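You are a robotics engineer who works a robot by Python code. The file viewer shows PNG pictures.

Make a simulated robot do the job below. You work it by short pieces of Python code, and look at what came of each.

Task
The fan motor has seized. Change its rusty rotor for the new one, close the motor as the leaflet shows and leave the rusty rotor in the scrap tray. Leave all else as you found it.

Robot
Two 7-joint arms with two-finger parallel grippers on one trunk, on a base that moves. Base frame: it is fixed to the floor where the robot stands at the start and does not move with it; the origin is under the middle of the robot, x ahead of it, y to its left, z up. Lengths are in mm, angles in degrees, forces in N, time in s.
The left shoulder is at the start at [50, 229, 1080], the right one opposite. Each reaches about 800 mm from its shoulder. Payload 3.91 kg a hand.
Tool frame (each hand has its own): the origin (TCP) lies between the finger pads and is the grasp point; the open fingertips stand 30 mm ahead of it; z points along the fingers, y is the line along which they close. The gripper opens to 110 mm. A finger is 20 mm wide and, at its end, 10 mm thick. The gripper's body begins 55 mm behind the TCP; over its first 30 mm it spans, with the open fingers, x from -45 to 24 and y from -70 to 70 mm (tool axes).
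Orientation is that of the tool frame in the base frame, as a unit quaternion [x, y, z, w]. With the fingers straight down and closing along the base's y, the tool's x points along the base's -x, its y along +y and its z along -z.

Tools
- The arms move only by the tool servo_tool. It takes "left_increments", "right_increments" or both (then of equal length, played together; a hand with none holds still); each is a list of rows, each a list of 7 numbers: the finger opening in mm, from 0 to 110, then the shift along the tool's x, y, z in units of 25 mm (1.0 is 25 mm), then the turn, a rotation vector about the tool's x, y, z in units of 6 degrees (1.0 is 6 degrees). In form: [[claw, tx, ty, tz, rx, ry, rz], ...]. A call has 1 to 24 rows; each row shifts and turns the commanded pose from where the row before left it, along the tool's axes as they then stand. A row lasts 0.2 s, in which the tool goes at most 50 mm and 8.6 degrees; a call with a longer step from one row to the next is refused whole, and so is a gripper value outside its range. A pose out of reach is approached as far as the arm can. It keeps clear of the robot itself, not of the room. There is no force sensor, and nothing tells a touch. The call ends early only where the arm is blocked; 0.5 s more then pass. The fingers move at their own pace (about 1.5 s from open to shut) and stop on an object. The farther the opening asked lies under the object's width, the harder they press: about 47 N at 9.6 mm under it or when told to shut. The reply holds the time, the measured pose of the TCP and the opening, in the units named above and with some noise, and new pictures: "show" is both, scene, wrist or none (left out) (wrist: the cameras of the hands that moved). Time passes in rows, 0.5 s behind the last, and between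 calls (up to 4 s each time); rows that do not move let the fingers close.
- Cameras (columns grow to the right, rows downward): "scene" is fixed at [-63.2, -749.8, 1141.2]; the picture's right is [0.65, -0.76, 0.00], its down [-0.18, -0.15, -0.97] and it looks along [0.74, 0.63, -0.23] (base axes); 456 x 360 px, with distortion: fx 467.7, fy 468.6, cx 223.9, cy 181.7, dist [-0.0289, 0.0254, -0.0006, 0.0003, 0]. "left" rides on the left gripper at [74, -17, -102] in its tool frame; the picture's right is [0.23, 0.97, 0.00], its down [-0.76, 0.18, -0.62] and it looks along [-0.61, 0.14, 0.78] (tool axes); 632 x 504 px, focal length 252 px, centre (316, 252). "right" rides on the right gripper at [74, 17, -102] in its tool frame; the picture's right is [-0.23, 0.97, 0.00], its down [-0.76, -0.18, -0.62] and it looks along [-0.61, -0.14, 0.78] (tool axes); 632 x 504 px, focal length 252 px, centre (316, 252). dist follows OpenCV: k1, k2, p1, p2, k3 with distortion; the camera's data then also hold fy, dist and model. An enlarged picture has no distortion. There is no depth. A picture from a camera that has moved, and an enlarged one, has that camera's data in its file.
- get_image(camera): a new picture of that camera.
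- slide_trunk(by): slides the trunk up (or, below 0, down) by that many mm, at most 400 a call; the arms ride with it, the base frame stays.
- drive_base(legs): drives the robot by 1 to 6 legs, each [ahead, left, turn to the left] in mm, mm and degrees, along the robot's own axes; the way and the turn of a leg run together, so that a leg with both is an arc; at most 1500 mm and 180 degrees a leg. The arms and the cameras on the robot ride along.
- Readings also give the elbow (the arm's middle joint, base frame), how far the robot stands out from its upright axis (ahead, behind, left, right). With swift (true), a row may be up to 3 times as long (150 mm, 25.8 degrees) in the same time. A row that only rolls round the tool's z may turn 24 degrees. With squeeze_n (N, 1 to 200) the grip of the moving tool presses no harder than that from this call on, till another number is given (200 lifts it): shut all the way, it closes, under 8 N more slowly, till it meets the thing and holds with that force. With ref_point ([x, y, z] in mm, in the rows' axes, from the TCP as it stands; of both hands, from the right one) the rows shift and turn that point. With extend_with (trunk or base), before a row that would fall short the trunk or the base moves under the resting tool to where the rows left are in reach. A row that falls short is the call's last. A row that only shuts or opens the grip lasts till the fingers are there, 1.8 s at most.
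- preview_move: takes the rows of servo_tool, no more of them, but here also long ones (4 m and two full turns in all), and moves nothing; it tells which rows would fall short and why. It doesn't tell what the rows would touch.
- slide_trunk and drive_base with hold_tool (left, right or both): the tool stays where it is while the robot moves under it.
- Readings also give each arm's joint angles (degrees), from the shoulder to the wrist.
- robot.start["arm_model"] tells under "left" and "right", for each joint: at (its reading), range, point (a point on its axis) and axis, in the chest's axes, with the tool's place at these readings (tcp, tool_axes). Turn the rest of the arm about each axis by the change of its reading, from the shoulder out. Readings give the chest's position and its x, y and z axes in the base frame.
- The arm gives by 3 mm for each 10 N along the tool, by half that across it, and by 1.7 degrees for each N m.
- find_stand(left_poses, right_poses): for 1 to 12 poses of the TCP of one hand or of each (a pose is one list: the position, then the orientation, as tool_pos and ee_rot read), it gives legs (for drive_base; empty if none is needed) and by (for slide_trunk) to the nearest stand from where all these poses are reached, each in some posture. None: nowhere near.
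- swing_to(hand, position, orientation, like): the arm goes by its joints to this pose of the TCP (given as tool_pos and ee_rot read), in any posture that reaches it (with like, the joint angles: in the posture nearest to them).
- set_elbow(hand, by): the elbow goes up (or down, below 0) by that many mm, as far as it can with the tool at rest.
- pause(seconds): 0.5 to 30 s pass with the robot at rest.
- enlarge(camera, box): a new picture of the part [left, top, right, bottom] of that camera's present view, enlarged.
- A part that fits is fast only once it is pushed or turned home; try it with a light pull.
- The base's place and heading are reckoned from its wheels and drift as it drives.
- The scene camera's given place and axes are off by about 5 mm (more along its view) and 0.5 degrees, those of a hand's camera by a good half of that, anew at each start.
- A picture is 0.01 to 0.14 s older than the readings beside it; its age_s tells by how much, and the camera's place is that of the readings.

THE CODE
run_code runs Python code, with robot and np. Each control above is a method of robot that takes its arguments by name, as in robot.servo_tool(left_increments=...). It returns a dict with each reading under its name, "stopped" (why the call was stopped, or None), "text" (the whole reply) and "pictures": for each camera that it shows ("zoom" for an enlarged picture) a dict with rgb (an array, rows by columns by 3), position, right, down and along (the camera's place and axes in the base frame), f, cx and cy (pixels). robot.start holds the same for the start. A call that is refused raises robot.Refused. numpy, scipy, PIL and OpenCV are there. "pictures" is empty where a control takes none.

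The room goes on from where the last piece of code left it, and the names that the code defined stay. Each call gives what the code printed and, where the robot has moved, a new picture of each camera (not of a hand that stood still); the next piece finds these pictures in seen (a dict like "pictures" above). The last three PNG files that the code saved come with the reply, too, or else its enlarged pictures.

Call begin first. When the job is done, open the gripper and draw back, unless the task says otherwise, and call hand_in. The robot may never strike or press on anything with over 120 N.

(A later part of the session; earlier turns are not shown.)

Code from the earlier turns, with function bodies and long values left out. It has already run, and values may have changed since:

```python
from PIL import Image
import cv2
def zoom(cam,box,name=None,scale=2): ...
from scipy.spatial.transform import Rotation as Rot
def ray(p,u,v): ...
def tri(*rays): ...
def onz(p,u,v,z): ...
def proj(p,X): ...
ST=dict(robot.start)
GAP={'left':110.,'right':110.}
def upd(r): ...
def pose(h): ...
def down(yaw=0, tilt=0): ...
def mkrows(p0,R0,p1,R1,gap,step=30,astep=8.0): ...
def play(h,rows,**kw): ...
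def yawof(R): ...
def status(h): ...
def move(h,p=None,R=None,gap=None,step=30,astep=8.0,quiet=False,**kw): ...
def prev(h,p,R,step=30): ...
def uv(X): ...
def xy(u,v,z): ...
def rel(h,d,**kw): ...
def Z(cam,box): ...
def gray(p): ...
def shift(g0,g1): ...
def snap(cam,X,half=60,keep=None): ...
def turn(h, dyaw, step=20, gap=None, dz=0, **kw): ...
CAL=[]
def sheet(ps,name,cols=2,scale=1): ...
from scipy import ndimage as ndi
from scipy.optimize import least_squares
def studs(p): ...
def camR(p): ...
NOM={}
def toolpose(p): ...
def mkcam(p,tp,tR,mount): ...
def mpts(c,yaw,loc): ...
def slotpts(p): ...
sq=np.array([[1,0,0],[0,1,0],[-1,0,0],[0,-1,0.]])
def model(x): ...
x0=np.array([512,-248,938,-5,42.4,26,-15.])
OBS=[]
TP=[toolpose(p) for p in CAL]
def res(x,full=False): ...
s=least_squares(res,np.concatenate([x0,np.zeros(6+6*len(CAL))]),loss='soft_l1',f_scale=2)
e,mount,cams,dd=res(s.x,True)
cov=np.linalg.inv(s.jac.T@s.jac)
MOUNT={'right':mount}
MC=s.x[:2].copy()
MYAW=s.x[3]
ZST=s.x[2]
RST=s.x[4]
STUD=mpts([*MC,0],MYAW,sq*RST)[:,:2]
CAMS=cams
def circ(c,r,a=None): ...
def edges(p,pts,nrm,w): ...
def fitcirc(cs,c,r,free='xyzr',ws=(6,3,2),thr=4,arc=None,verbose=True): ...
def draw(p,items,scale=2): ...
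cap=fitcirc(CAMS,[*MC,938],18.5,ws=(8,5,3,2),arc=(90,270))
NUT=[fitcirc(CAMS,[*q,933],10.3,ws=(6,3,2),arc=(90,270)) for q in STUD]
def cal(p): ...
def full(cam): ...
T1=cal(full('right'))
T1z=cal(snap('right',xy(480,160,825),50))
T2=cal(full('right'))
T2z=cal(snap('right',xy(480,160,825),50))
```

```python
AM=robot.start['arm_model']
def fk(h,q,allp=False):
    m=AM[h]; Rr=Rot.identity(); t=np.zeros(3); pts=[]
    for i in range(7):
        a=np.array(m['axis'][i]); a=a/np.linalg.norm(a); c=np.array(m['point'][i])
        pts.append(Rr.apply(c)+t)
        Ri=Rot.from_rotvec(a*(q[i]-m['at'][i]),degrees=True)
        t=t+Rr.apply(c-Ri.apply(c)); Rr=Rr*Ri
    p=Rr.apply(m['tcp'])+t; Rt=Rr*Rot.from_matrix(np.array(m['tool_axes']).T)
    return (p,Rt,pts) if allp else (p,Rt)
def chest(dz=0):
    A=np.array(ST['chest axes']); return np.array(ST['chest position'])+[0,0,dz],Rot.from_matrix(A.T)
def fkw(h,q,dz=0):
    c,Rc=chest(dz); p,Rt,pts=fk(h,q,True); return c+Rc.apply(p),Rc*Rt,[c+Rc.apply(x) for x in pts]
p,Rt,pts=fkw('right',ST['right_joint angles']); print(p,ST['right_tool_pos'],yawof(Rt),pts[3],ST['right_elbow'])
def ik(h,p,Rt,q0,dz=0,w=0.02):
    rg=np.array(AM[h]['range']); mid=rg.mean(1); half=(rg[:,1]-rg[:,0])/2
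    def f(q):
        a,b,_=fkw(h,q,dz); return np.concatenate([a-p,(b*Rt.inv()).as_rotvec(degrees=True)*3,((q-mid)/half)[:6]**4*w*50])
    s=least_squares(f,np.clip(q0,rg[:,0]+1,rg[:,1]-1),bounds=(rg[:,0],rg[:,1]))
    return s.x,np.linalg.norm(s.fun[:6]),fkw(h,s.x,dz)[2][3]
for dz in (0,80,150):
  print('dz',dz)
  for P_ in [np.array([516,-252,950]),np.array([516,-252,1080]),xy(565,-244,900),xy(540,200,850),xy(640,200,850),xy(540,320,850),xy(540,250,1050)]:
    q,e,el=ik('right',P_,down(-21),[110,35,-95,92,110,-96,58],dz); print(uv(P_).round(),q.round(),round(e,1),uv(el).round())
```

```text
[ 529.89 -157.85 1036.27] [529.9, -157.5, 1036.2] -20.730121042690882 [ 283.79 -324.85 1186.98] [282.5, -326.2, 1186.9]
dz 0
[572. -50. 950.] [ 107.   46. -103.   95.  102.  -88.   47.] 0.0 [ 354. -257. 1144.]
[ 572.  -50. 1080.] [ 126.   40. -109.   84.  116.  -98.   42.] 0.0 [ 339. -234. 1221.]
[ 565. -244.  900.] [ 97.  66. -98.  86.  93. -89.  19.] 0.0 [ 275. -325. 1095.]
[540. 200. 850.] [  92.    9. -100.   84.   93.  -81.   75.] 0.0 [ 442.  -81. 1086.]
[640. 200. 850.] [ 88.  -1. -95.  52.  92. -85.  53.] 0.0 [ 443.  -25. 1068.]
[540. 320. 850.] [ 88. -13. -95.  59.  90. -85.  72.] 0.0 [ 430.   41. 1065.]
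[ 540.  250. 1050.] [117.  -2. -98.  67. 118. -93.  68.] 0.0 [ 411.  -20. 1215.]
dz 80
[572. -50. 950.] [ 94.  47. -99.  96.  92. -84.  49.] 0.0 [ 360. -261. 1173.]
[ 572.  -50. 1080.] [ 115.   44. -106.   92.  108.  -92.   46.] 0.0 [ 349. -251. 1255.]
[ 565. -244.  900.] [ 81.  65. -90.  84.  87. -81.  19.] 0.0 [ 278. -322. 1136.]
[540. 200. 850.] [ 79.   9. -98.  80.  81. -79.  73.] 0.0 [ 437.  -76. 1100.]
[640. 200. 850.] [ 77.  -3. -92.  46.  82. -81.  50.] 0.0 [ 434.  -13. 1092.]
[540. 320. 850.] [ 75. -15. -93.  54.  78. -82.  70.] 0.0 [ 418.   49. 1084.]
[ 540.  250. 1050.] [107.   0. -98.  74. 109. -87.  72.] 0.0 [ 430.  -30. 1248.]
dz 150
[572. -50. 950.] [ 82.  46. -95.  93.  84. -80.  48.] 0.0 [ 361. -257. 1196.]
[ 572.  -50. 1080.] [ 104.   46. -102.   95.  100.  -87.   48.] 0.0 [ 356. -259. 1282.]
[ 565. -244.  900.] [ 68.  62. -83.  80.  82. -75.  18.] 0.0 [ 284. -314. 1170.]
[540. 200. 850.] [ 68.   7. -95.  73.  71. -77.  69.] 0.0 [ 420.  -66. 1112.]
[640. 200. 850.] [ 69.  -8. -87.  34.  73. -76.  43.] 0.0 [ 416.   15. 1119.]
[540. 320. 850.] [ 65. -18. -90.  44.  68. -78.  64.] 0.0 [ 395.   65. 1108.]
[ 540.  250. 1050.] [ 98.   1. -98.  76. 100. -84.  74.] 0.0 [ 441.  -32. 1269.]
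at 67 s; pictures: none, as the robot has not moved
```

```python
Pf=xy(420,-250,1130)
move('right',xy(500,-100,1080),down(-21))
move('right',Pf,down(-21))
q,e,el=ik('right',Pf,down(-21),[110,60,-95,92,110,-96,40]); print(q,e,uv(el))
try:
    r=upd(robot.swing_to(hand='right',position=[float(x) for x in Pf],orientation=[float(x) for x in down(-21).as_quat()],like=[float(x) for x in q]))
    print(r['text'])
except robot.Refused as ex: print('refused',ex)
```

```text
right pos [ 431.  -274.7 1079.7] yaw -20.6 z [0.002, 0.002, -1.0] gap 110.1 q [-42.9, 125.7, 64.1, 101.7, 118.1, -98.2, 42.9] t 69.0
right pos [ 302.5 -383.2 1129.9] yaw -21.3 z [0.002, 0.002, -1.0] gap 110.1 q [-10.5, 107.8, 42.0, 99.8, 115.0, -115.5, 24.1] t 70.7
[ 170.     71.65 -139.11   99.4   115.1  -115.     23.27] 0.9083521465172277 [ 167.17 -339.07 1185.09]
t: 76.9
left_tool_pos: [620.9, 360.3, 1102.6]
left_ee_rot: [0.183, 0.983, 0.0, 0.0]
left_finger_gap: 110.1
left_joint angles: [134.5, 71.8, -103.0, 103.5, 111.1, -115.1, 34.8]
left_elbow: [456.3, 571.9, 1156.7]
right_tool_pos: [303.3, -383.1, 1130.0]
right_ee_rot: [0.183, 0.983, 0.003, 0.001]
right_finger_gap: 110.1
right_joint angles: [169.3, 72.1, -138.2, 99.5, 115.0, -115.2, 23.6]
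right_elbow: [33.9, -380.3, 1182.3]
trunk travel left (down, up): [-299.0, 204.0]
robot x, y, heading: [140.6, 138.9, -21.0]
stands out: [414.0, 295.0, 581.0, 585.0]
chest position: [142.4, 137.8, 1080.8]
chest axes: [[0.9334, -0.3588, 0.0001], [0.3588, 0.9334, -0.0001], [0.0, 0.0002, 1.0]]
at 77 s; pictures: scene, right
```

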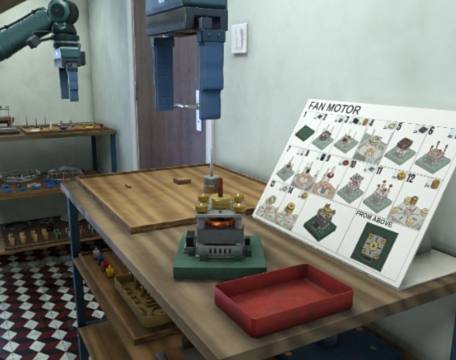

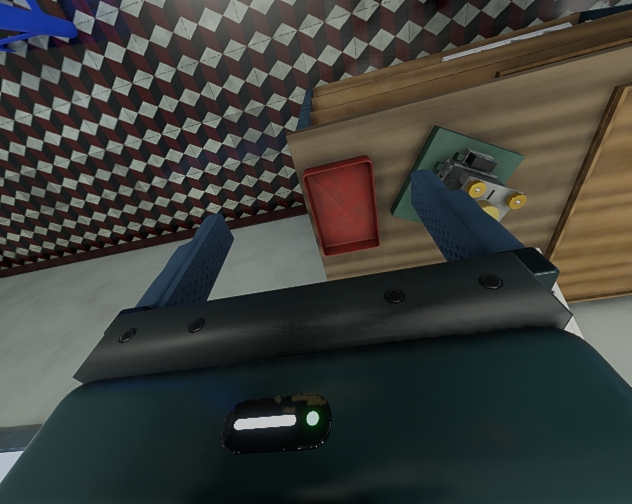

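```python
move('right',xy(520,-150,1070),down(-21))
move('right',[516,-252,1040],down(-21))
print(ST['right_elbow'])
move('right',xy(560,120,1030),down(-21))
T1=cal(full('right')); T1z=cal(snap('right',xy(480,160,825),40))
move('right',xy(560,260,940),down(-21))
T2=cal(full('right')); T2z=cal(snap('right',xy(480,160,825),40))
move('right',xy(480,120,940),down(-21))
T3=cal(full('right')); T3z=cal(snap('right',xy(480,160,825),40))
print(ST['right_elbow'])
sheet([T1z,T2z,T3z,T2],'a.png')
```

```text
right pos [ 430.7 -325.9 1071.5] yaw -21.0 z [-0.004, -0.009, -1.0] gap 110.1 q [139.1, 56.4, -122.6, 95.8, 115.6, -98.0, 33.6] t 78.7
right pos [ 517.  -254.  1039.3] yaw -21.2 z [0.001, -0.004, -1.0] gap 110.1 q [128.4, 39.8, -119.4, 88.4, 118.4, -88.5, 40.7] t 79.9
[227.8, -340.8, 1229.4]
right pos [ 565.   -86.8 1029.8] yaw -20.7 z [0.001, 0.006, -1.0] gap 110.1 q [125.4, 17.3, -114.7, 84.6, 125.3, -82.2, 57.0] t 81.5
right pos [614.2  39.2 941.5] yaw -21.1 z [-0.004, 0.003, -1.0] gap 110.1 q [114.2, -6.3, -116.0, 67.5, 124.5, -75.5, 63.7] t 83.2
right pos [493.1 -58.8 939.2] yaw -20.6 z [0.008, 0.001, -1.0] gap 110.1 q [125.1, 20.1, -120.5, 108.4, 118.0, -65.9, 73.1] t 84.8
[305.3, -267.9, 1240.3]
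at 85 s; pictures: scene, right, a.png
```

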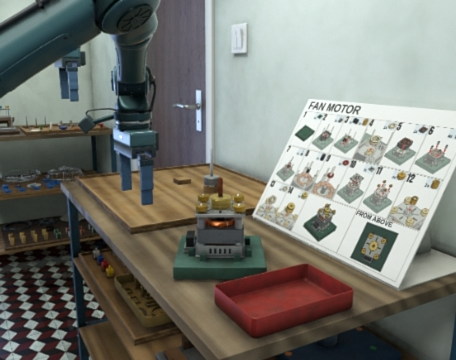

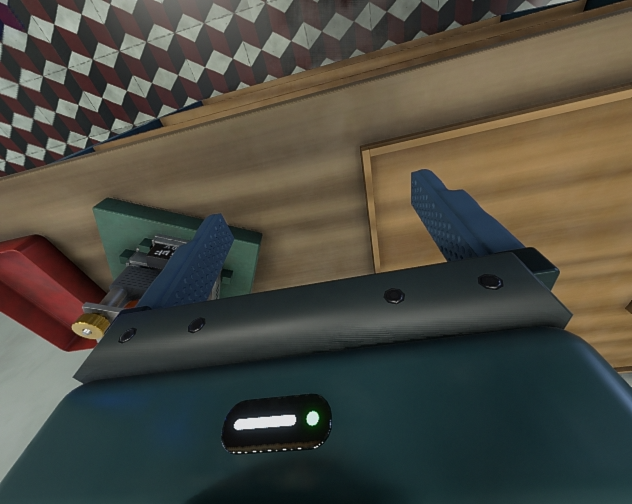

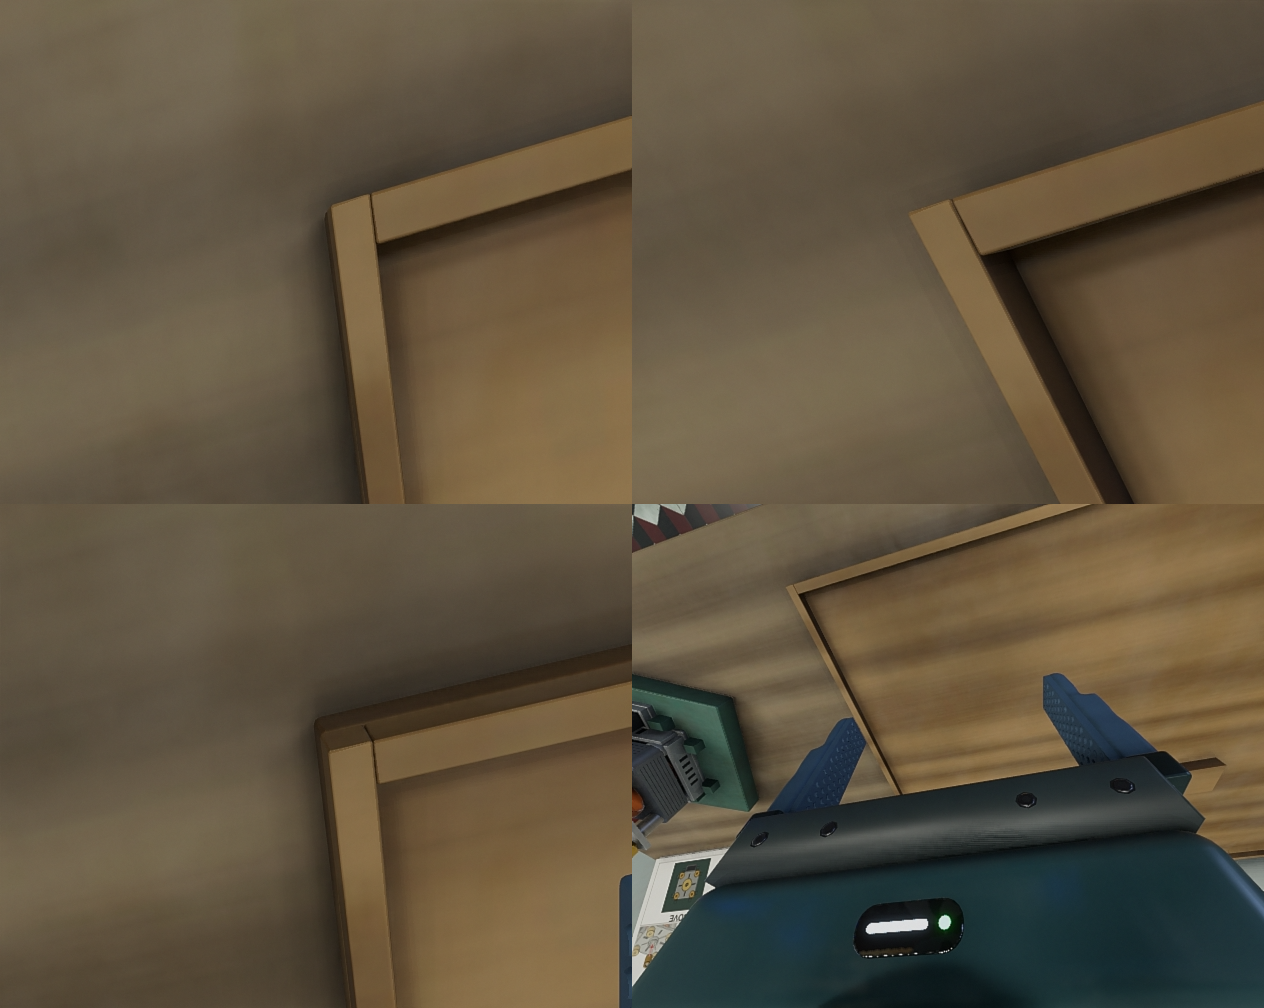

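```python
Xo,e=tri(ray(T1z,333,207),ray(T2z,278,214),ray(T3z,329,246)); print(uv(Xo),e)
Xi,e=tri(ray(T1z,378,244),ray(T2z,350,255),ray(T3z,378,281)); print(uv(Xi),e)
Xi2=onz(T2z,473,503,Xi[2]); print(uv(Xi2))
dl=(Xi2-Xi)/np.linalg.norm(Xi2-Xi); nl=np.cross(dl,[0,0,1])
for q in [(383,260),(502,503)]:
    o,d=ray(T2z,*q); print('floor',uv(o+d*((Xi-o)@nl)/(d@nl)))
o,d=ray(T3z,317,217); print('table',tri((o,d),(Xo,np.array([0,0,1.]))))
move('right',[490,-60,1030],down(-21))
move('right',[516.6,-252.1,1030],down(40),gap=20)
upd(robot.pause(seconds=1.5));status('right')
F1=snap('scene',[516.6,-252.1,1030],100); F2=cal(snap('right',pose('right')[0]+[0,0,-25],30))
Image.fromarray(cv2.resize(F1['rgb'],None,fx=2,fy=2,interpolation=cv2.INTER_CUBIC)).save('a.png')
tp,tR=F2['tp'],F2['tR']
Image.fromarray(draw(F2,[tp+tR.apply([x,y,30]) for x in(-10,10) for y in (-10,10)]+[tp+tR.apply([0,0,30])])).save('b.png')
```

```text
[479.05 161.79 837.11] [0.86, 0.33, 0.89]
[484.79 167.76 837.42] [0.77, 0.47, 0.97]
[512.76 167.58 837.42]
floor [485.59 167.76 829.78]
floor [514.53 167.57 829.86]
table (array([505.19, -20.98, 823.89]), [0.35, 0.35])
right pos [ 489.5  -59.8 1031.8] yaw -21.2 z [-0.006, -0.001, -1.0] gap 110.1 q [132.1, 22.4, -113.7, 103.4, 127.2, -78.3, 68.8] t 85.9
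right pos [ 517.5 -252.4 1027.4] yaw 40.1 z [0.004, 0.001, -1.0] gap 20.1 q [122.7, 41.9, -112.1, 89.6, 113.8, -91.0, -17.8] t 88.0
right pos [ 517.5 -252.1 1027.1] yaw 39.8 z [0.003, -0.001, -1.0] gap 20.1 q [122.8, 41.8, -112.2, 89.7, 113.7, -91.0, -17.5] t 89.5
at 89 s; pictures: scene, right, a.png, b.png
```

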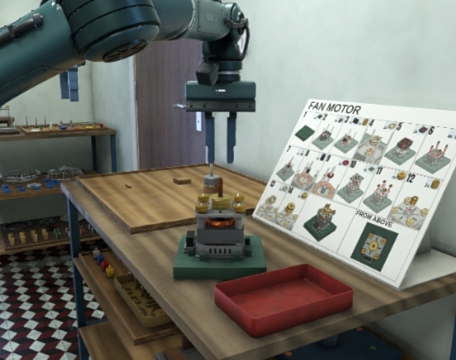

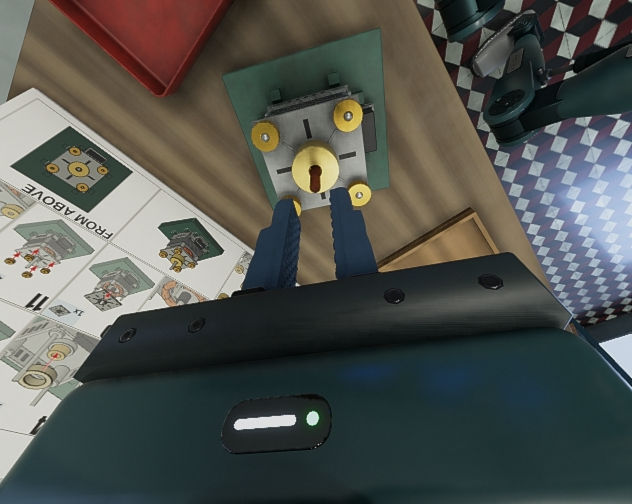

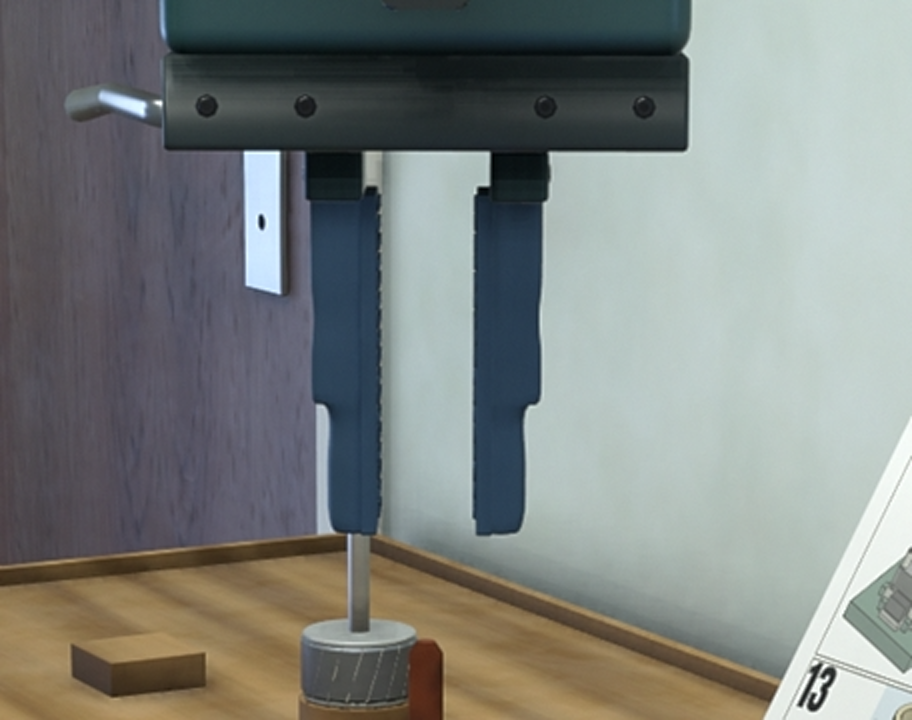

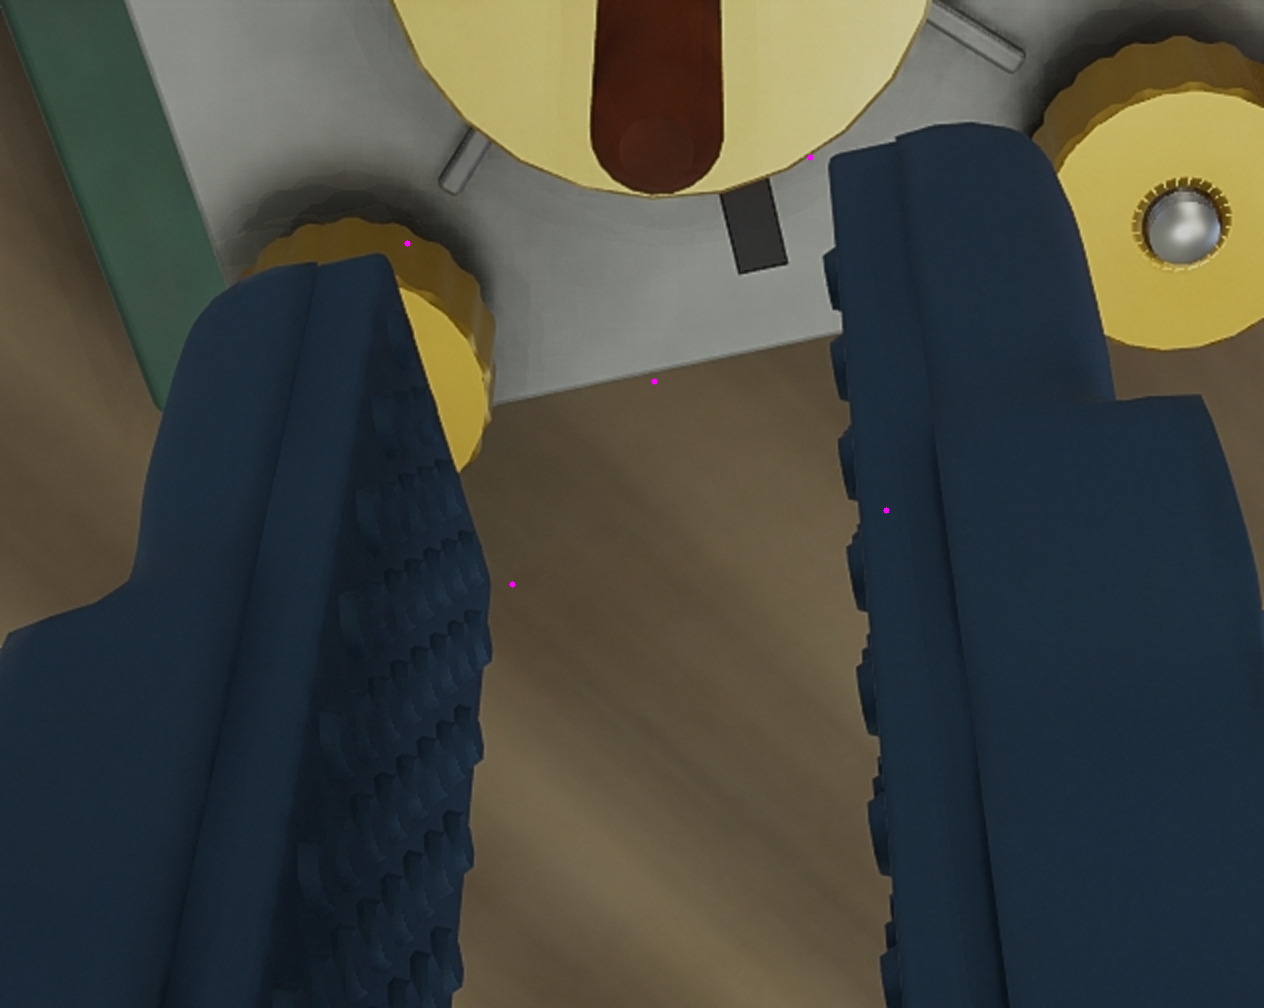

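```python
ZT=829.8
move('right',[516.6,-252.1,1060],down(40),gap=60)
r=upd(robot.drive_base(legs=[[0,80,0]])); print(ST['robot x, y, heading'])
EST={h:pose(h) for h in('left','right')}
def sync(h): EST[h]=pose(h)
def filt(h,p,R,k=0.35,kr=0.5):
    pm,Rm=pose(h)
    if np.linalg.norm(pm-p)>4: k=kr=1
    EST[h]=(p+k*(pm-p),Rot.from_rotvec(kr*(Rm*R.inv()).as_rotvec())*R)
def go(p=None,R=None,gap=None,step=30,h='right',k=0.35,hold=0,quiet=False,astep=8.0,**kw):
    p0,R0=EST[h]
    p=p0 if p is None else np.array(p,float); R=R0 if R is None else R
    if gap is not None: GAP[h]=gap
    rows=mkrows(p0,R0,p,R,GAP[h],step,astep)+[[GAP[h],0,0,0,0,0,0]]*hold
    r=play(h,rows,**kw)
    if k>0: filt(h,p,R,k)
    else: EST[h]=(p,R)
    if not quiet:
        pm,Rm=pose(h); print('go',p,'err',pm-p,'rot',(Rm*R.inv()).as_rotvec(degrees=True),'gap',ST[h+'_finger_gap'],'q7',ST[h+'_joint angles'][6])
    return r
VS=[]
for P_,yw in [([516,-252,1040],40),([516,-252,1030],-20),([516,-252,1030],-80),([516,-252,1030],100),([516,-252,1030],40)]:
    if abs(yw-yawof(EST['right'][1]))>170: go(P_,down(10))
    go(P_,down(yw),hold=2); VS.append(cal(snap('right',[*MC,933],78)))
def locate(VS):
    X=[];idx=[]
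    for p in VS:
        pts=np.array([onz(p,u,v,ZST)[:2] for u,v in studs(p)])
        j=[np.linalg.norm(STUD-q,axis=1).argmin() for q in pts]
        print(len(pts),(pts-STUD[j]).mean(0)); X+=list(pts); idx+=j
    X=np.array(X)
    s=least_squares(lambda x:(mpts([x[0],x[1],0],x[2],sq*RST)[idx,:2]-X).ravel(),[*MC,MYAW]); return s.x
x=locate(VS); print(x)
```

```text
right pos [ 517.  -252.3 1061.4] yaw 40.2 z [0.002, 0.001, -1.0] gap 60.4 q [124.7, 40.7, -110.0, 86.4, 115.4, -95.4, -19.0] t 90.2
[171.0, 215.2, -21.0]
go [ 516. -252. 1040.] err [ 0.  -1.8  2.1] rot [ 0.15 -0.07  0.13] gap 60.4 q7 -28.5
go [ 516. -252. 1030.] err [-0.5 -0.7 -0.6] rot [ 0.    0.   -0.15] gap 60.4 q7 31.4
go [ 516. -252. 1030.] err [-0.6  0.2  0.9] rot [-0.03  0.32 -0.18] gap 60.4 q7 90.2
go [ 516. -252. 1030.] err [-0.6  0.   1.1] rot [ 0.01 -0.11  0.44] gap 60.4 q7 1.6
go [ 516. -252. 1030.] err [-0.3 -0.1 -0.2] rot [-0.06 -0.25 -0.18] gap 60.4 q7 -86.6
go [ 516. -252. 1030.] err [-0.2 -0.2  0.2] rot [-0.32 -0.12  0.13] gap 60.4 q7 -27.5
4 [-0.48 -1.06]
4 [-0.28 -0.88]
4 [-1.11 -1.59]
4 [-0.08 -0.88]
4 [-0.88 -1.  ]
[ 516.04 -253.18   -5.07]
at 105 s; pictures: scene, right, left, 214_zoom.png, 218_zoom.png, 221_zoom.png
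```

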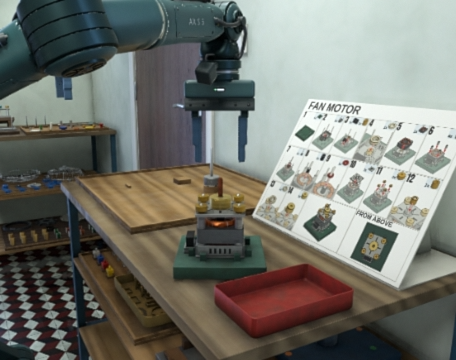

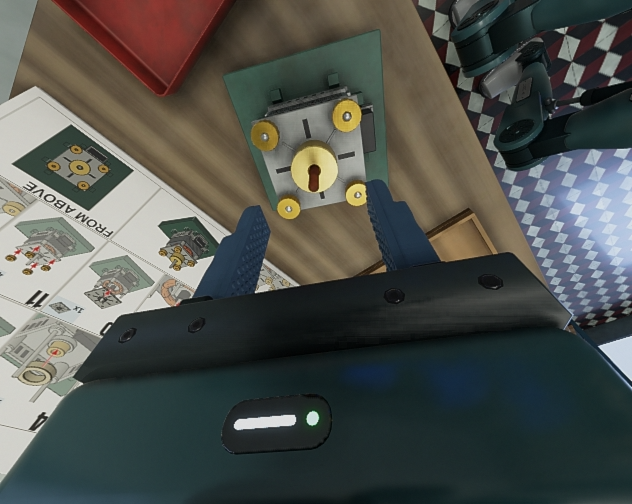

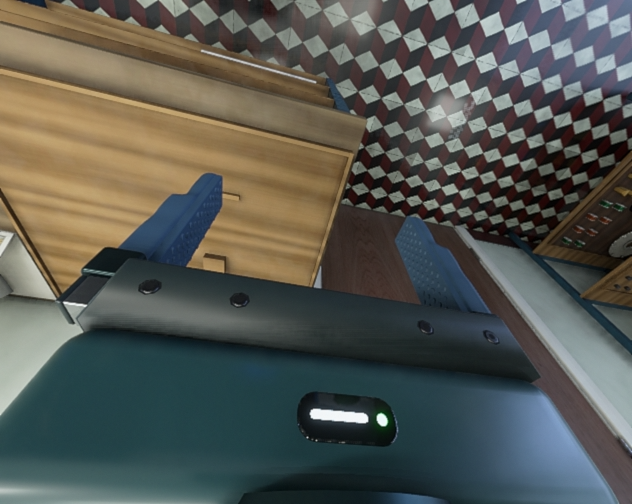

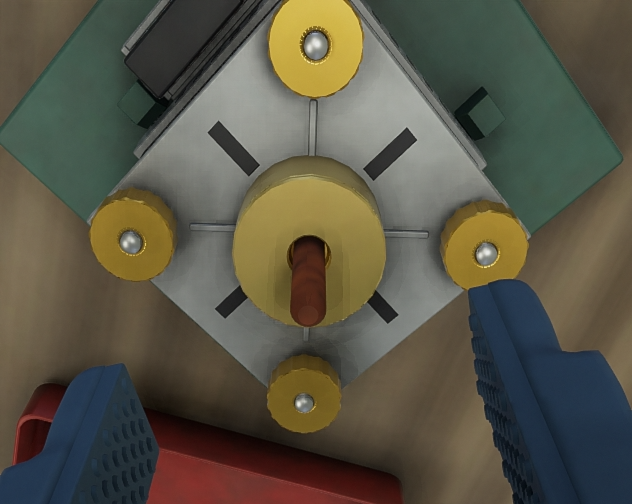

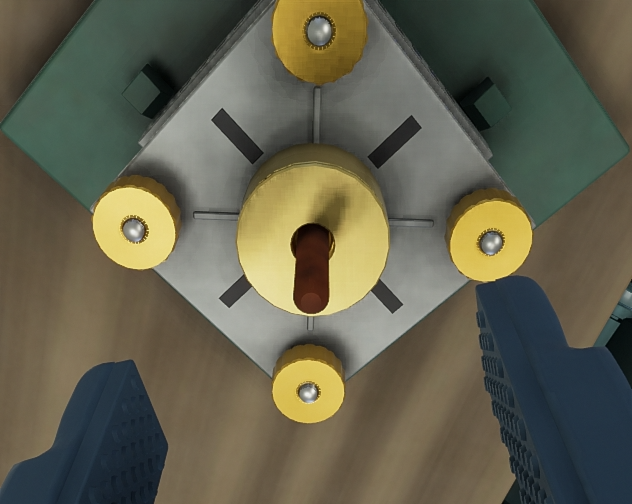

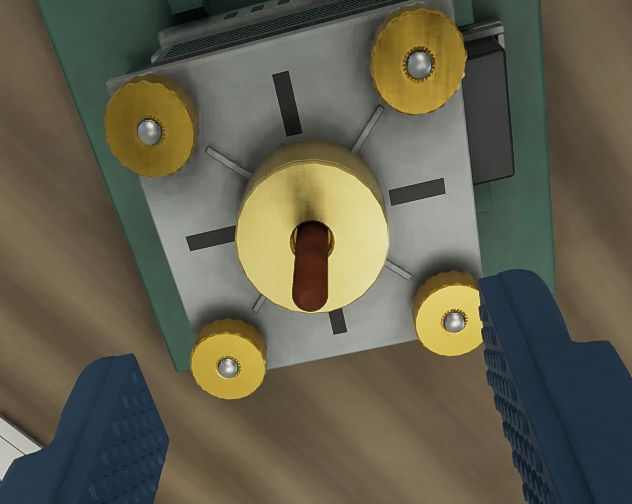

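```python
OLD=(MC.copy(),MYAW)
MC=x[:2].copy(); MYAW=x[2]; STUD=mpts([*MC,0],MYAW,sq*RST)[:,:2]
def toM(X,c=None,yaw=None):
    c=MC if c is None else c; yaw=MYAW if yaw is None else yaw
    return Rot.from_euler('z',-(yaw+45),degrees=True).apply(np.array(X,float)-[*c,0])
def frM(X,c=None,yaw=None):
    c=MC if c is None else c; yaw=MYAW if yaw is None else yaw
    return Rot.from_euler('z',(yaw+45),degrees=True).apply(np.array(X,float))+[*c,0]
# corners read from sheet (scale .7)
def sh(k,u,v): return ray(CAMS[8+k],u/0.7-632*(k%3),v/0.7-504*(k//3))
for rs in [(sh(0,27,235),sh(3,53,632),sh(4,482,617),sh(5,921,514)),(sh(0,316,315),sh(3,311,703),sh(4,755,698),sh(5,1187,577)),(sh(3,434,376),sh(4,875,395))]:
    X,e=tri(*rs); print(toM(X,*OLD),e)
```

```text
[-73.82 -74.73 842.19] [0.74, 0.42, 0.51, 0.42]
[ 73.83 -72.46 845.9 ] [0.88, 0.71, 0.72, 0.35]
[ 75.52  75.27 836.73] [0.11, 0.11]
at 105 s; pictures: none, as the robot has not moved
```

```python
def hitbox(o,X,lo,hi):
    d=X-o; 
    with np.errstate(divide='ignore',invalid='ignore'):
        t1=(np.array(lo)-o)/d; t2=(np.array(hi)-o)/d
    tn=np.minimum(t1,t2).max(1); tf=np.maximum(t1,t2).min(1)
    return (tn<tf)&(tn<0.995)&(tf>0)
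def visible(p,X,c=None,yaw=None,gap=None,held=0):
    o=toM(p['position'],c,yaw); Xm=toM(X,c,yaw)
    v=~hitbox(o,Xm,[-43,-43,846],[43,43,936])&~hitbox(o,Xm,[-22,40,846],[22,60,875])&~hitbox(o,Xm,[-7,-7,900],[7,7,975])
    if 'tp' in p:
        g=p.get('gap',110)/2 if gap is None else gap/2
        ot=p['tR'].inv().apply(p['position']-p['tp']); Xt=p['tR'].inv().apply(X-p['tp'])
        v&=~hitbox(ot,Xt,[-12,g-2,-60],[12,g+17,32])&~hitbox(ot,Xt,[-12,-g-17,-60],[12,-g+2,32])&~hitbox(ot,Xt,[-45,-70,-120],[26,70,-52])
        if held: v&=~hitbox(ot,Xt,[-held,-held,10],[held,held,45])
    return v
def sqedges(b,n=30):
    # b: cx,cy,z,hx,hy,dyaw in motor frame
    t=np.linspace(-0.92,0.92,n); o=np.ones(n); P=[];T=[]
    for s_ in(1,-1):
        P+=[np.stack([s_*o*b[3],t*b[4],0*o],1),np.stack([t*b[3],s_*o*b[4],0*o],1)]
        T+=[np.stack([0*o,o,0*o],1),np.stack([o,0*o,0*o],1)]
    Rz=Rot.from_euler('z',b[5],degrees=True)
    return Rz.apply(np.vstack(P))+b[:3],Rz.apply(np.vstack(T))
def search(p,X,T,w,thr):
    q=proj(p,X); tn=proj(p,X+T*0.5)-q; tn/=np.linalg.norm(tn,axis=1)[:,None]; n=np.stack([tn[:,1],-tn[:,0]],1)
    t,g=edges(p,q,n,w); return q+n*t[:,None],n,g>thr
def fitsq(cs,b,c,yaw,ws=(8,4,2),vis=True):
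    b=np.array(b,float)
    for w in ws:
        Pm,Tm=sqedges(b); X=frM(Pm,c,yaw); T=frM(Pm+Tm,c,yaw)-X; E=[]
        for p in cs:
            q,n,ok=search(p,X,T,w,2.0)
            if vis: ok&=visible(p,X,c,yaw)
            E.append((p,q[ok],n[ok],ok))
        def f(b):
            X=frM(sqedges(b)[0],c,yaw); return np.concatenate([((proj(p,X[ok])-q)*n).sum(1) for p,q,n,ok in E if ok.any()])
        s=least_squares(f,b,loss='cauchy',f_scale=0.7); b=s.x
    print(b,len(s.fun),(np.abs(s.fun)<0.8).mean()); return b
for p,(a,b_),d in zip(CAMS,TP,dd): p['tp']=a+d[:3]; p['tR']=Rot.from_rotvec(d[3:],degrees=True)*b_
BASE=fitsq(CAMS,[0,0,843,74,74,0],*OLD,ws=(10,6,3,2))
PLATE=fitsq(CAMS,[0,0,920.5,40.5,40.5,0],*OLD,ws=(6,3,2),vis=False)
sheet([draw(CAMS[k],[frM(sqedges(BASE)[0],*OLD),frM(sqedges(PLATE)[0],*OLD)],1) for k in (12,13,10,1)],'a.png')
```

```text
[  0.03   0.42 845.1   73.54  73.94   0.12] 665 0.8270676691729323
[ -0.02  -0.   920.44  40.89  40.91   0.05] 1522 0.812089356110381
at 105 s; pictures: a.png
```

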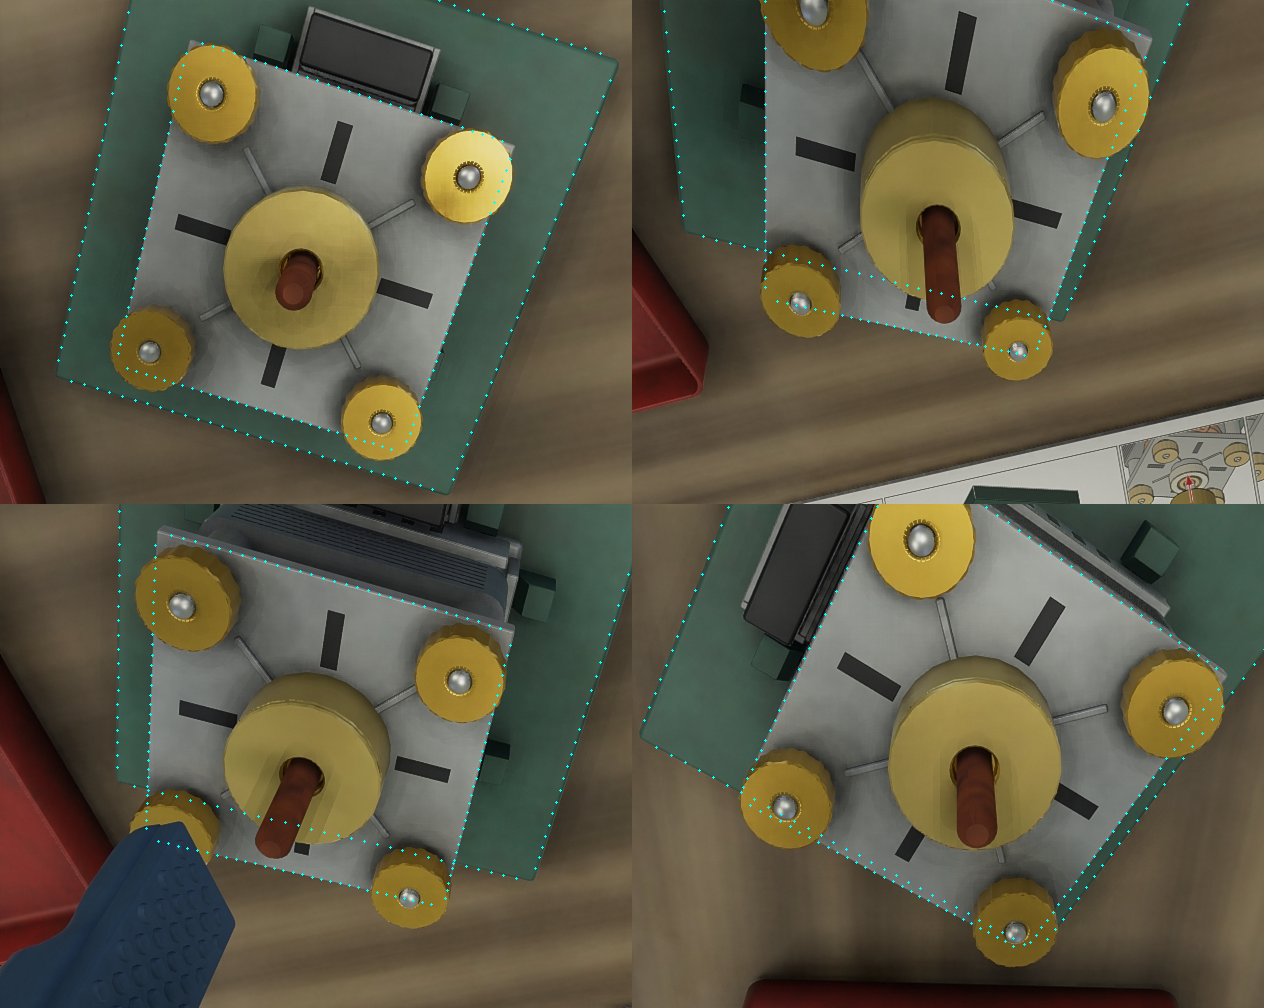

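```python
def m_sq(b,w=1,vis=False):
    Pm,Tm=sqedges(b); X=frM(Pm); return (X,frM(Pm+Tm)-X,w,vis)
def m_circ(c,r,w=1,n=36):
    a=np.linspace(0,2*np.pi,n,endpoint=False); return (circ(c,r,a),np.stack([-np.sin(a),np.cos(a),0*a],1),w,False)
def toolvis(p,X,held=0):
    g=p.get('gap',110)/2
    ot=p['tR'].inv().apply(p['position']-p['tp']); Xt=p['tR'].inv().apply(X-p['tp'])
    v=~hitbox(ot,Xt,[-11,g-1,-60],[11,g+15.5,31])&~hitbox(ot,Xt,[-11,-g-15.5,-60],[11,-g+1,31])&~hitbox(ot,Xt,[-45,-70,-120],[26,70,-52])
    if held: v&=~hitbox(ot,Xt,[-held,-held,10],[held,held,45])
    return v
def loc(p,mod,held=0,ws=(7,4,2),verbose=True):
    tp0,tR0=p['tp'],p['tR']; x=np.zeros(6); mount=MOUNT[p['cam']]
    def cam(x):
        q=mkcam(p,tp0+x[:3],Rot.from_rotvec(x[3:],degrees=True)*tR0,mount); q['tp']=tp0+x[:3]; q['tR']=Rot.from_rotvec(x[3:],degrees=True)*tR0; return q
    for w in ws:
        c=cam(x); E=[]
        for X,T,wt,vis in mod:
            q,n,ok=search(c,X,T,w,2.5); ok&=toolvis(c,X,held)
            if vis: ok&=visible(c,X)
            E.append((X[ok],q[ok],n[ok],np.full(ok.sum(),wt)))
        X,q,n,wt=[np.concatenate(a) for a in zip(*E)]
        def f(x):
            e=((proj(cam(x),X)-q)*n).sum(1); e=np.sign(e)*np.sqrt(np.log1p((e/0.6)**2))
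            return np.concatenate([e*wt*0.5,x/[.6,.6,.6,.08,.08,.08]])
        s=least_squares(f,x); x=s.x
    c=cam(x); e=((proj(c,X)-q)*n).sum(1)
    c['inl']=(np.abs(e)<0.8).sum(); c['sd']=np.sqrt(np.diag(np.linalg.inv(s.jac.T@s.jac)))
    if verbose: print('loc tp',c['tp'],'vs reading',x[:3],'inl',c['inl'],'/',len(e),'tilt',(c['tR']*down(yawof(c['tR'])).inv()).as_rotvec(degrees=True)[:2])
    return c
def wsnap(X,half,h='right'):
    p=cal(snap(h,X,half)); p['gap']=ST[h+'_finger_gap']; return p
def MOD_PLATE(): return [m_sq(PLATE),m_sq(BASE,0.4,True)]
def look(mod,half=70,held=0,at=None,seteST=True):
    p=loc(wsnap([*MC,925] if at is None else at,half),mod,held)
    if seteST: EST['right']=(p['tp'],Rot.concatenate([EST['right'][1],p['tR']]).mean())
    return p
def show(*ims,cols=2,name='a.png'):
    sheet([i['rgb'] if isinstance(i,dict) else i for i in ims],name,cols=min(cols,len(ims)))
def ssnap(X=None,half=60): return snap('scene',[*MC,935] if X is None else X,half)
YW=MYAW+45
go([*MC,1010],down(YW),gap=50,hold=2)
p=look(MOD_PLATE())
go([*MC,975],down(YW),step=12,k=0)
p=look(MOD_PLATE())
go([*MC,956],down(YW),step=8,k=0)
p=look(MOD_PLATE())
show(draw(p,[m[0] for m in MOD_PLATE()],1),ssnap())
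```

```text
go [ 516.04 -253.18 1010.  ] err [-0.34 -0.42  0.3 ] rot [0.14 0.29 0.21] gap 50.1 q7 -27.5
loc tp [ 516.16 -252.75 1010.82] vs reading [ 0.45 -0.02  0.21] inl 86 / 100 tilt [0.14 0.22]
go [ 516.04 -253.18  975.  ] err [-1.54 -0.52 -0.3 ] rot [ 0.07  0.15 -0.3 ] gap 50.1 q7 -25.9
loc tp [ 514.66 -253.01  974.54] vs reading [-0.27  0.68 -0.13] inl 78 / 83 tilt [0.04 0.18]
go [ 516.04 -253.18  956.  ] err [ 0.56 -1.62  0.3 ] rot [-0.32 -0.12 -0.3 ] gap 50.1 q7 -25.9
loc tp [ 516.4  -253.96  956.28] vs reading [-0.01  0.41 -0.12] inl 69 / 75 tilt [-0.33 -0.15]
at 108 s; pictures: scene, right, a.png
```

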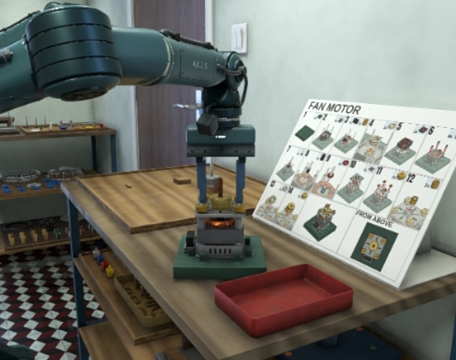

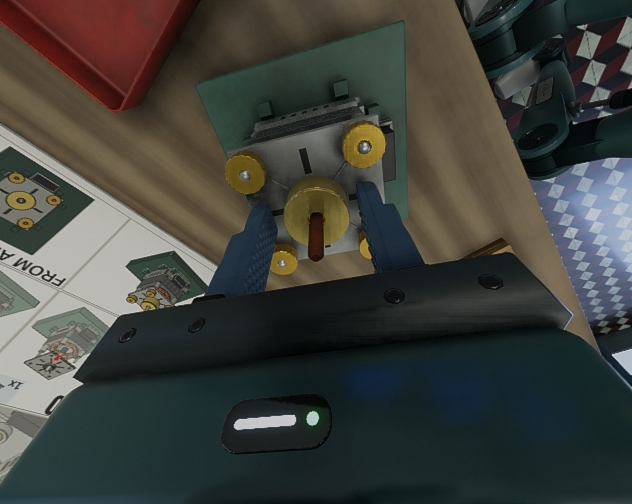

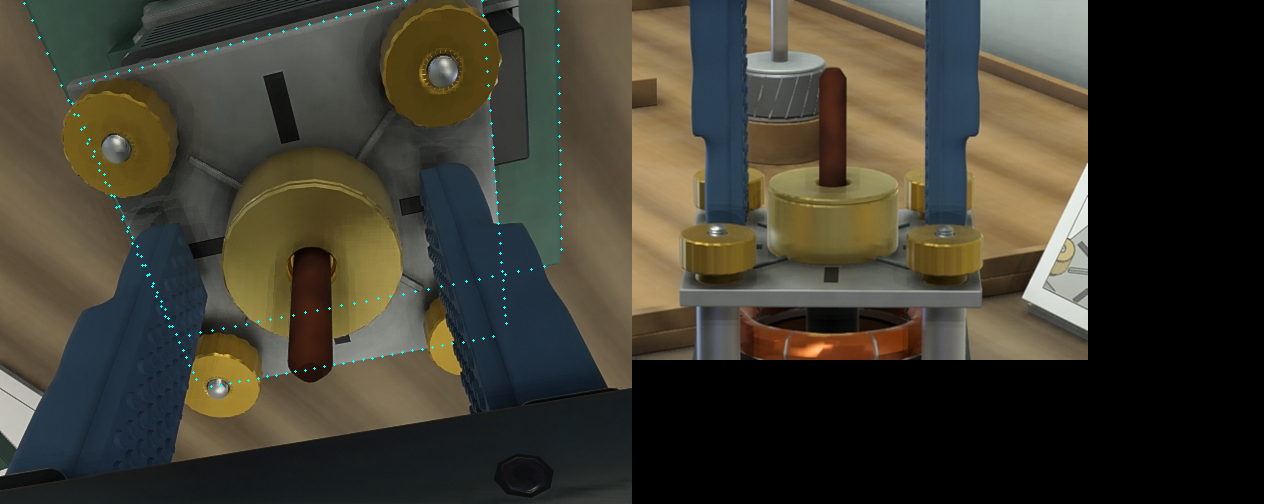

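```python
def nudge(d,h='right',hold=0,**kw):
    p0,R0=EST[h]; d=np.array(d,float); n=max(1,int(np.ceil(np.linalg.norm(d)/kw.pop('step',10))))
    dd=R0.inv().apply(d)/25/n
    r=play(h,[[GAP[h],*map(float,dd),0,0,0]]*n+[[GAP[h],0,0,0,0,0,0]]*hold,**kw); EST[h]=(p0+d,R0); return r
def tip(p,d=30): return p['tp']+p['tR'].apply([0,0,d])
def align(T,mod,off=(0,0,25),tol=0.35,ztol=0.6,n=6,held=0,half=70,at=None):
    """bring tool-frame point off to world point T"""
    for i in range(n):
        p=loc(wsnap([*MC,925] if at is None else at,half),mod,held,verbose=False)
        e=np.array(T)-(p['tp']+p['tR'].apply(off))
        EST['right']=(p['tp'],EST['right'][1])
        print(' align err',e,'inl',p['inl'],'tilt',(p['tR']*down(yawof(p['tR'])).inv()).as_rotvec(degrees=True)[:2])
        if np.linalg.norm(e[:2])<tol and abs(e[2])<ztol: break
        if i<n-1: nudge(e*(0.8 if i else 1))
    return p
def grip(g,n=None,h='right',hold=1):
    GAP[h]=g; kw={} if n is None else dict(squeeze_n=n)
    upd(robot.servo_tool(**{h+'_increments':[[g,0,0,0,0,0,0]]*(1+hold)},**kw)); print('gap',ST[h+'_finger_gap'],'pos',pose(h)[0]); return ST[h+'_finger_gap']
p=align([*MC,931],MOD_PLATE())
grip(0,20,hold=3)
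p0=look(MOD_PLATE())
nudge([0,0,6],step=2)
p=look(MOD_PLATE(),seteST=False); status('right')
show(p,ssnap())
```

```text
align err [-0.42  0.92 -0.27] inl 71 tilt [-0.33 -0.15]
 align err [-1.04 -1.17 -0.09] inl 56 tilt [-0.32 -0.16]
 align err [-0.4  -0.73  0.95] inl 56 tilt [-0.25 -0.18]
 align err [ 1.13  0.76 -0.06] inl 68 tilt [-0.24 -0.12]
 align err [-1.15  0.07  0.21] inl 55 tilt [-0.31 -0.21]
 align err [ 0.27 -0.03 -0.3 ] inl 66 tilt [-0.3  -0.09]
gap 36.6 pos [ 516.3 -253.4  957.6]
loc tp [ 515.8  -253.17  956.44] vs reading [ 0.44 -0.3  -0.74] inl 80 / 83 tilt [-0.28 -0.1 ]
loc tp [ 516.15 -252.36  962.92] vs reading [ 0.76  0.54 -0.25] inl 69 / 82 tilt [-0.3  -0.18]
right pos [ 514.3 -253.   962.6] yaw 39.6 z [0.004, -0.005, -1.0] gap 36.6 q [118.0, 52.9, -115.8, 92.2, 106.0, -86.6, -25.7] t 112.8
at 113 s; pictures: scene, right, a.png
```

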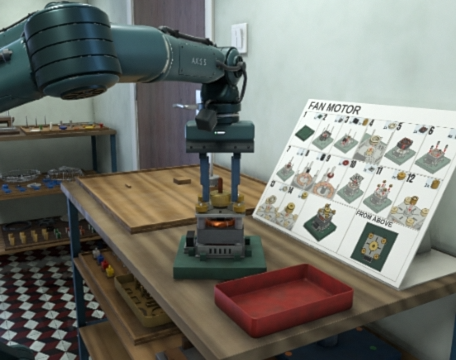

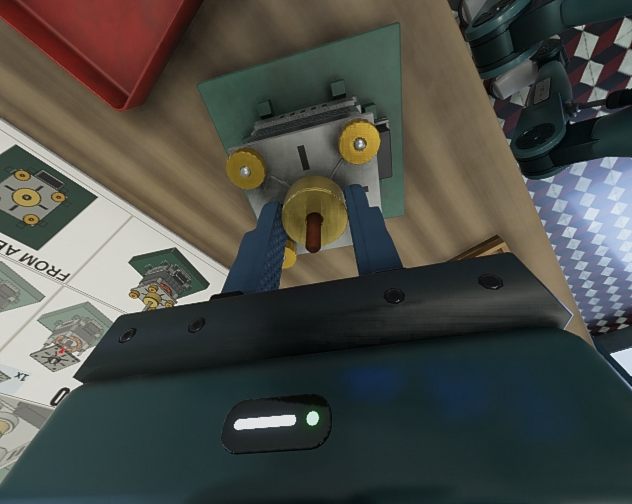

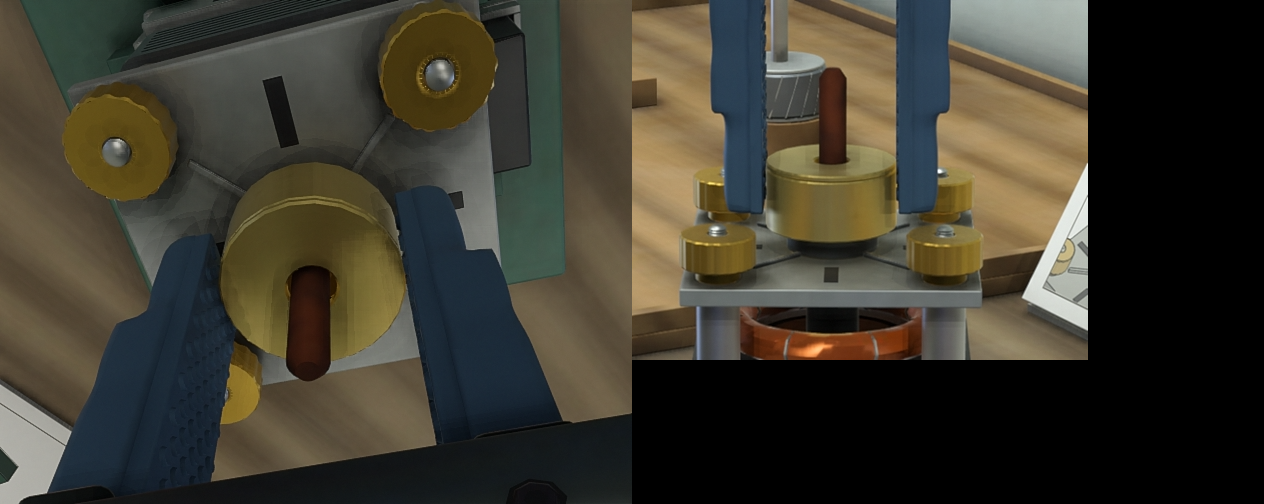

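```python
nudge([0,0,14],step=3)
a=ssnap()
nudge([0,0,45],step=5); status('right')
p=look(MOD_PLATE(),half=50,held=20)
show(a,ssnap(None,45),p)
```

```text
right pos [ 514.  -252.4 1021.9] yaw 39.5 z [0.004, -0.005, -1.0] gap 36.6 q [122.5, 51.7, -112.8, 89.1, 109.1, -93.7, -26.8] t 116.4
loc tp [ 514.4  -252.19 1021.73] vs reading [-0.09 -0.01  0.15] inl 38 / 39 tilt [-0.35 -0.23]
at 116 s; pictures: scene, right, a.png
```

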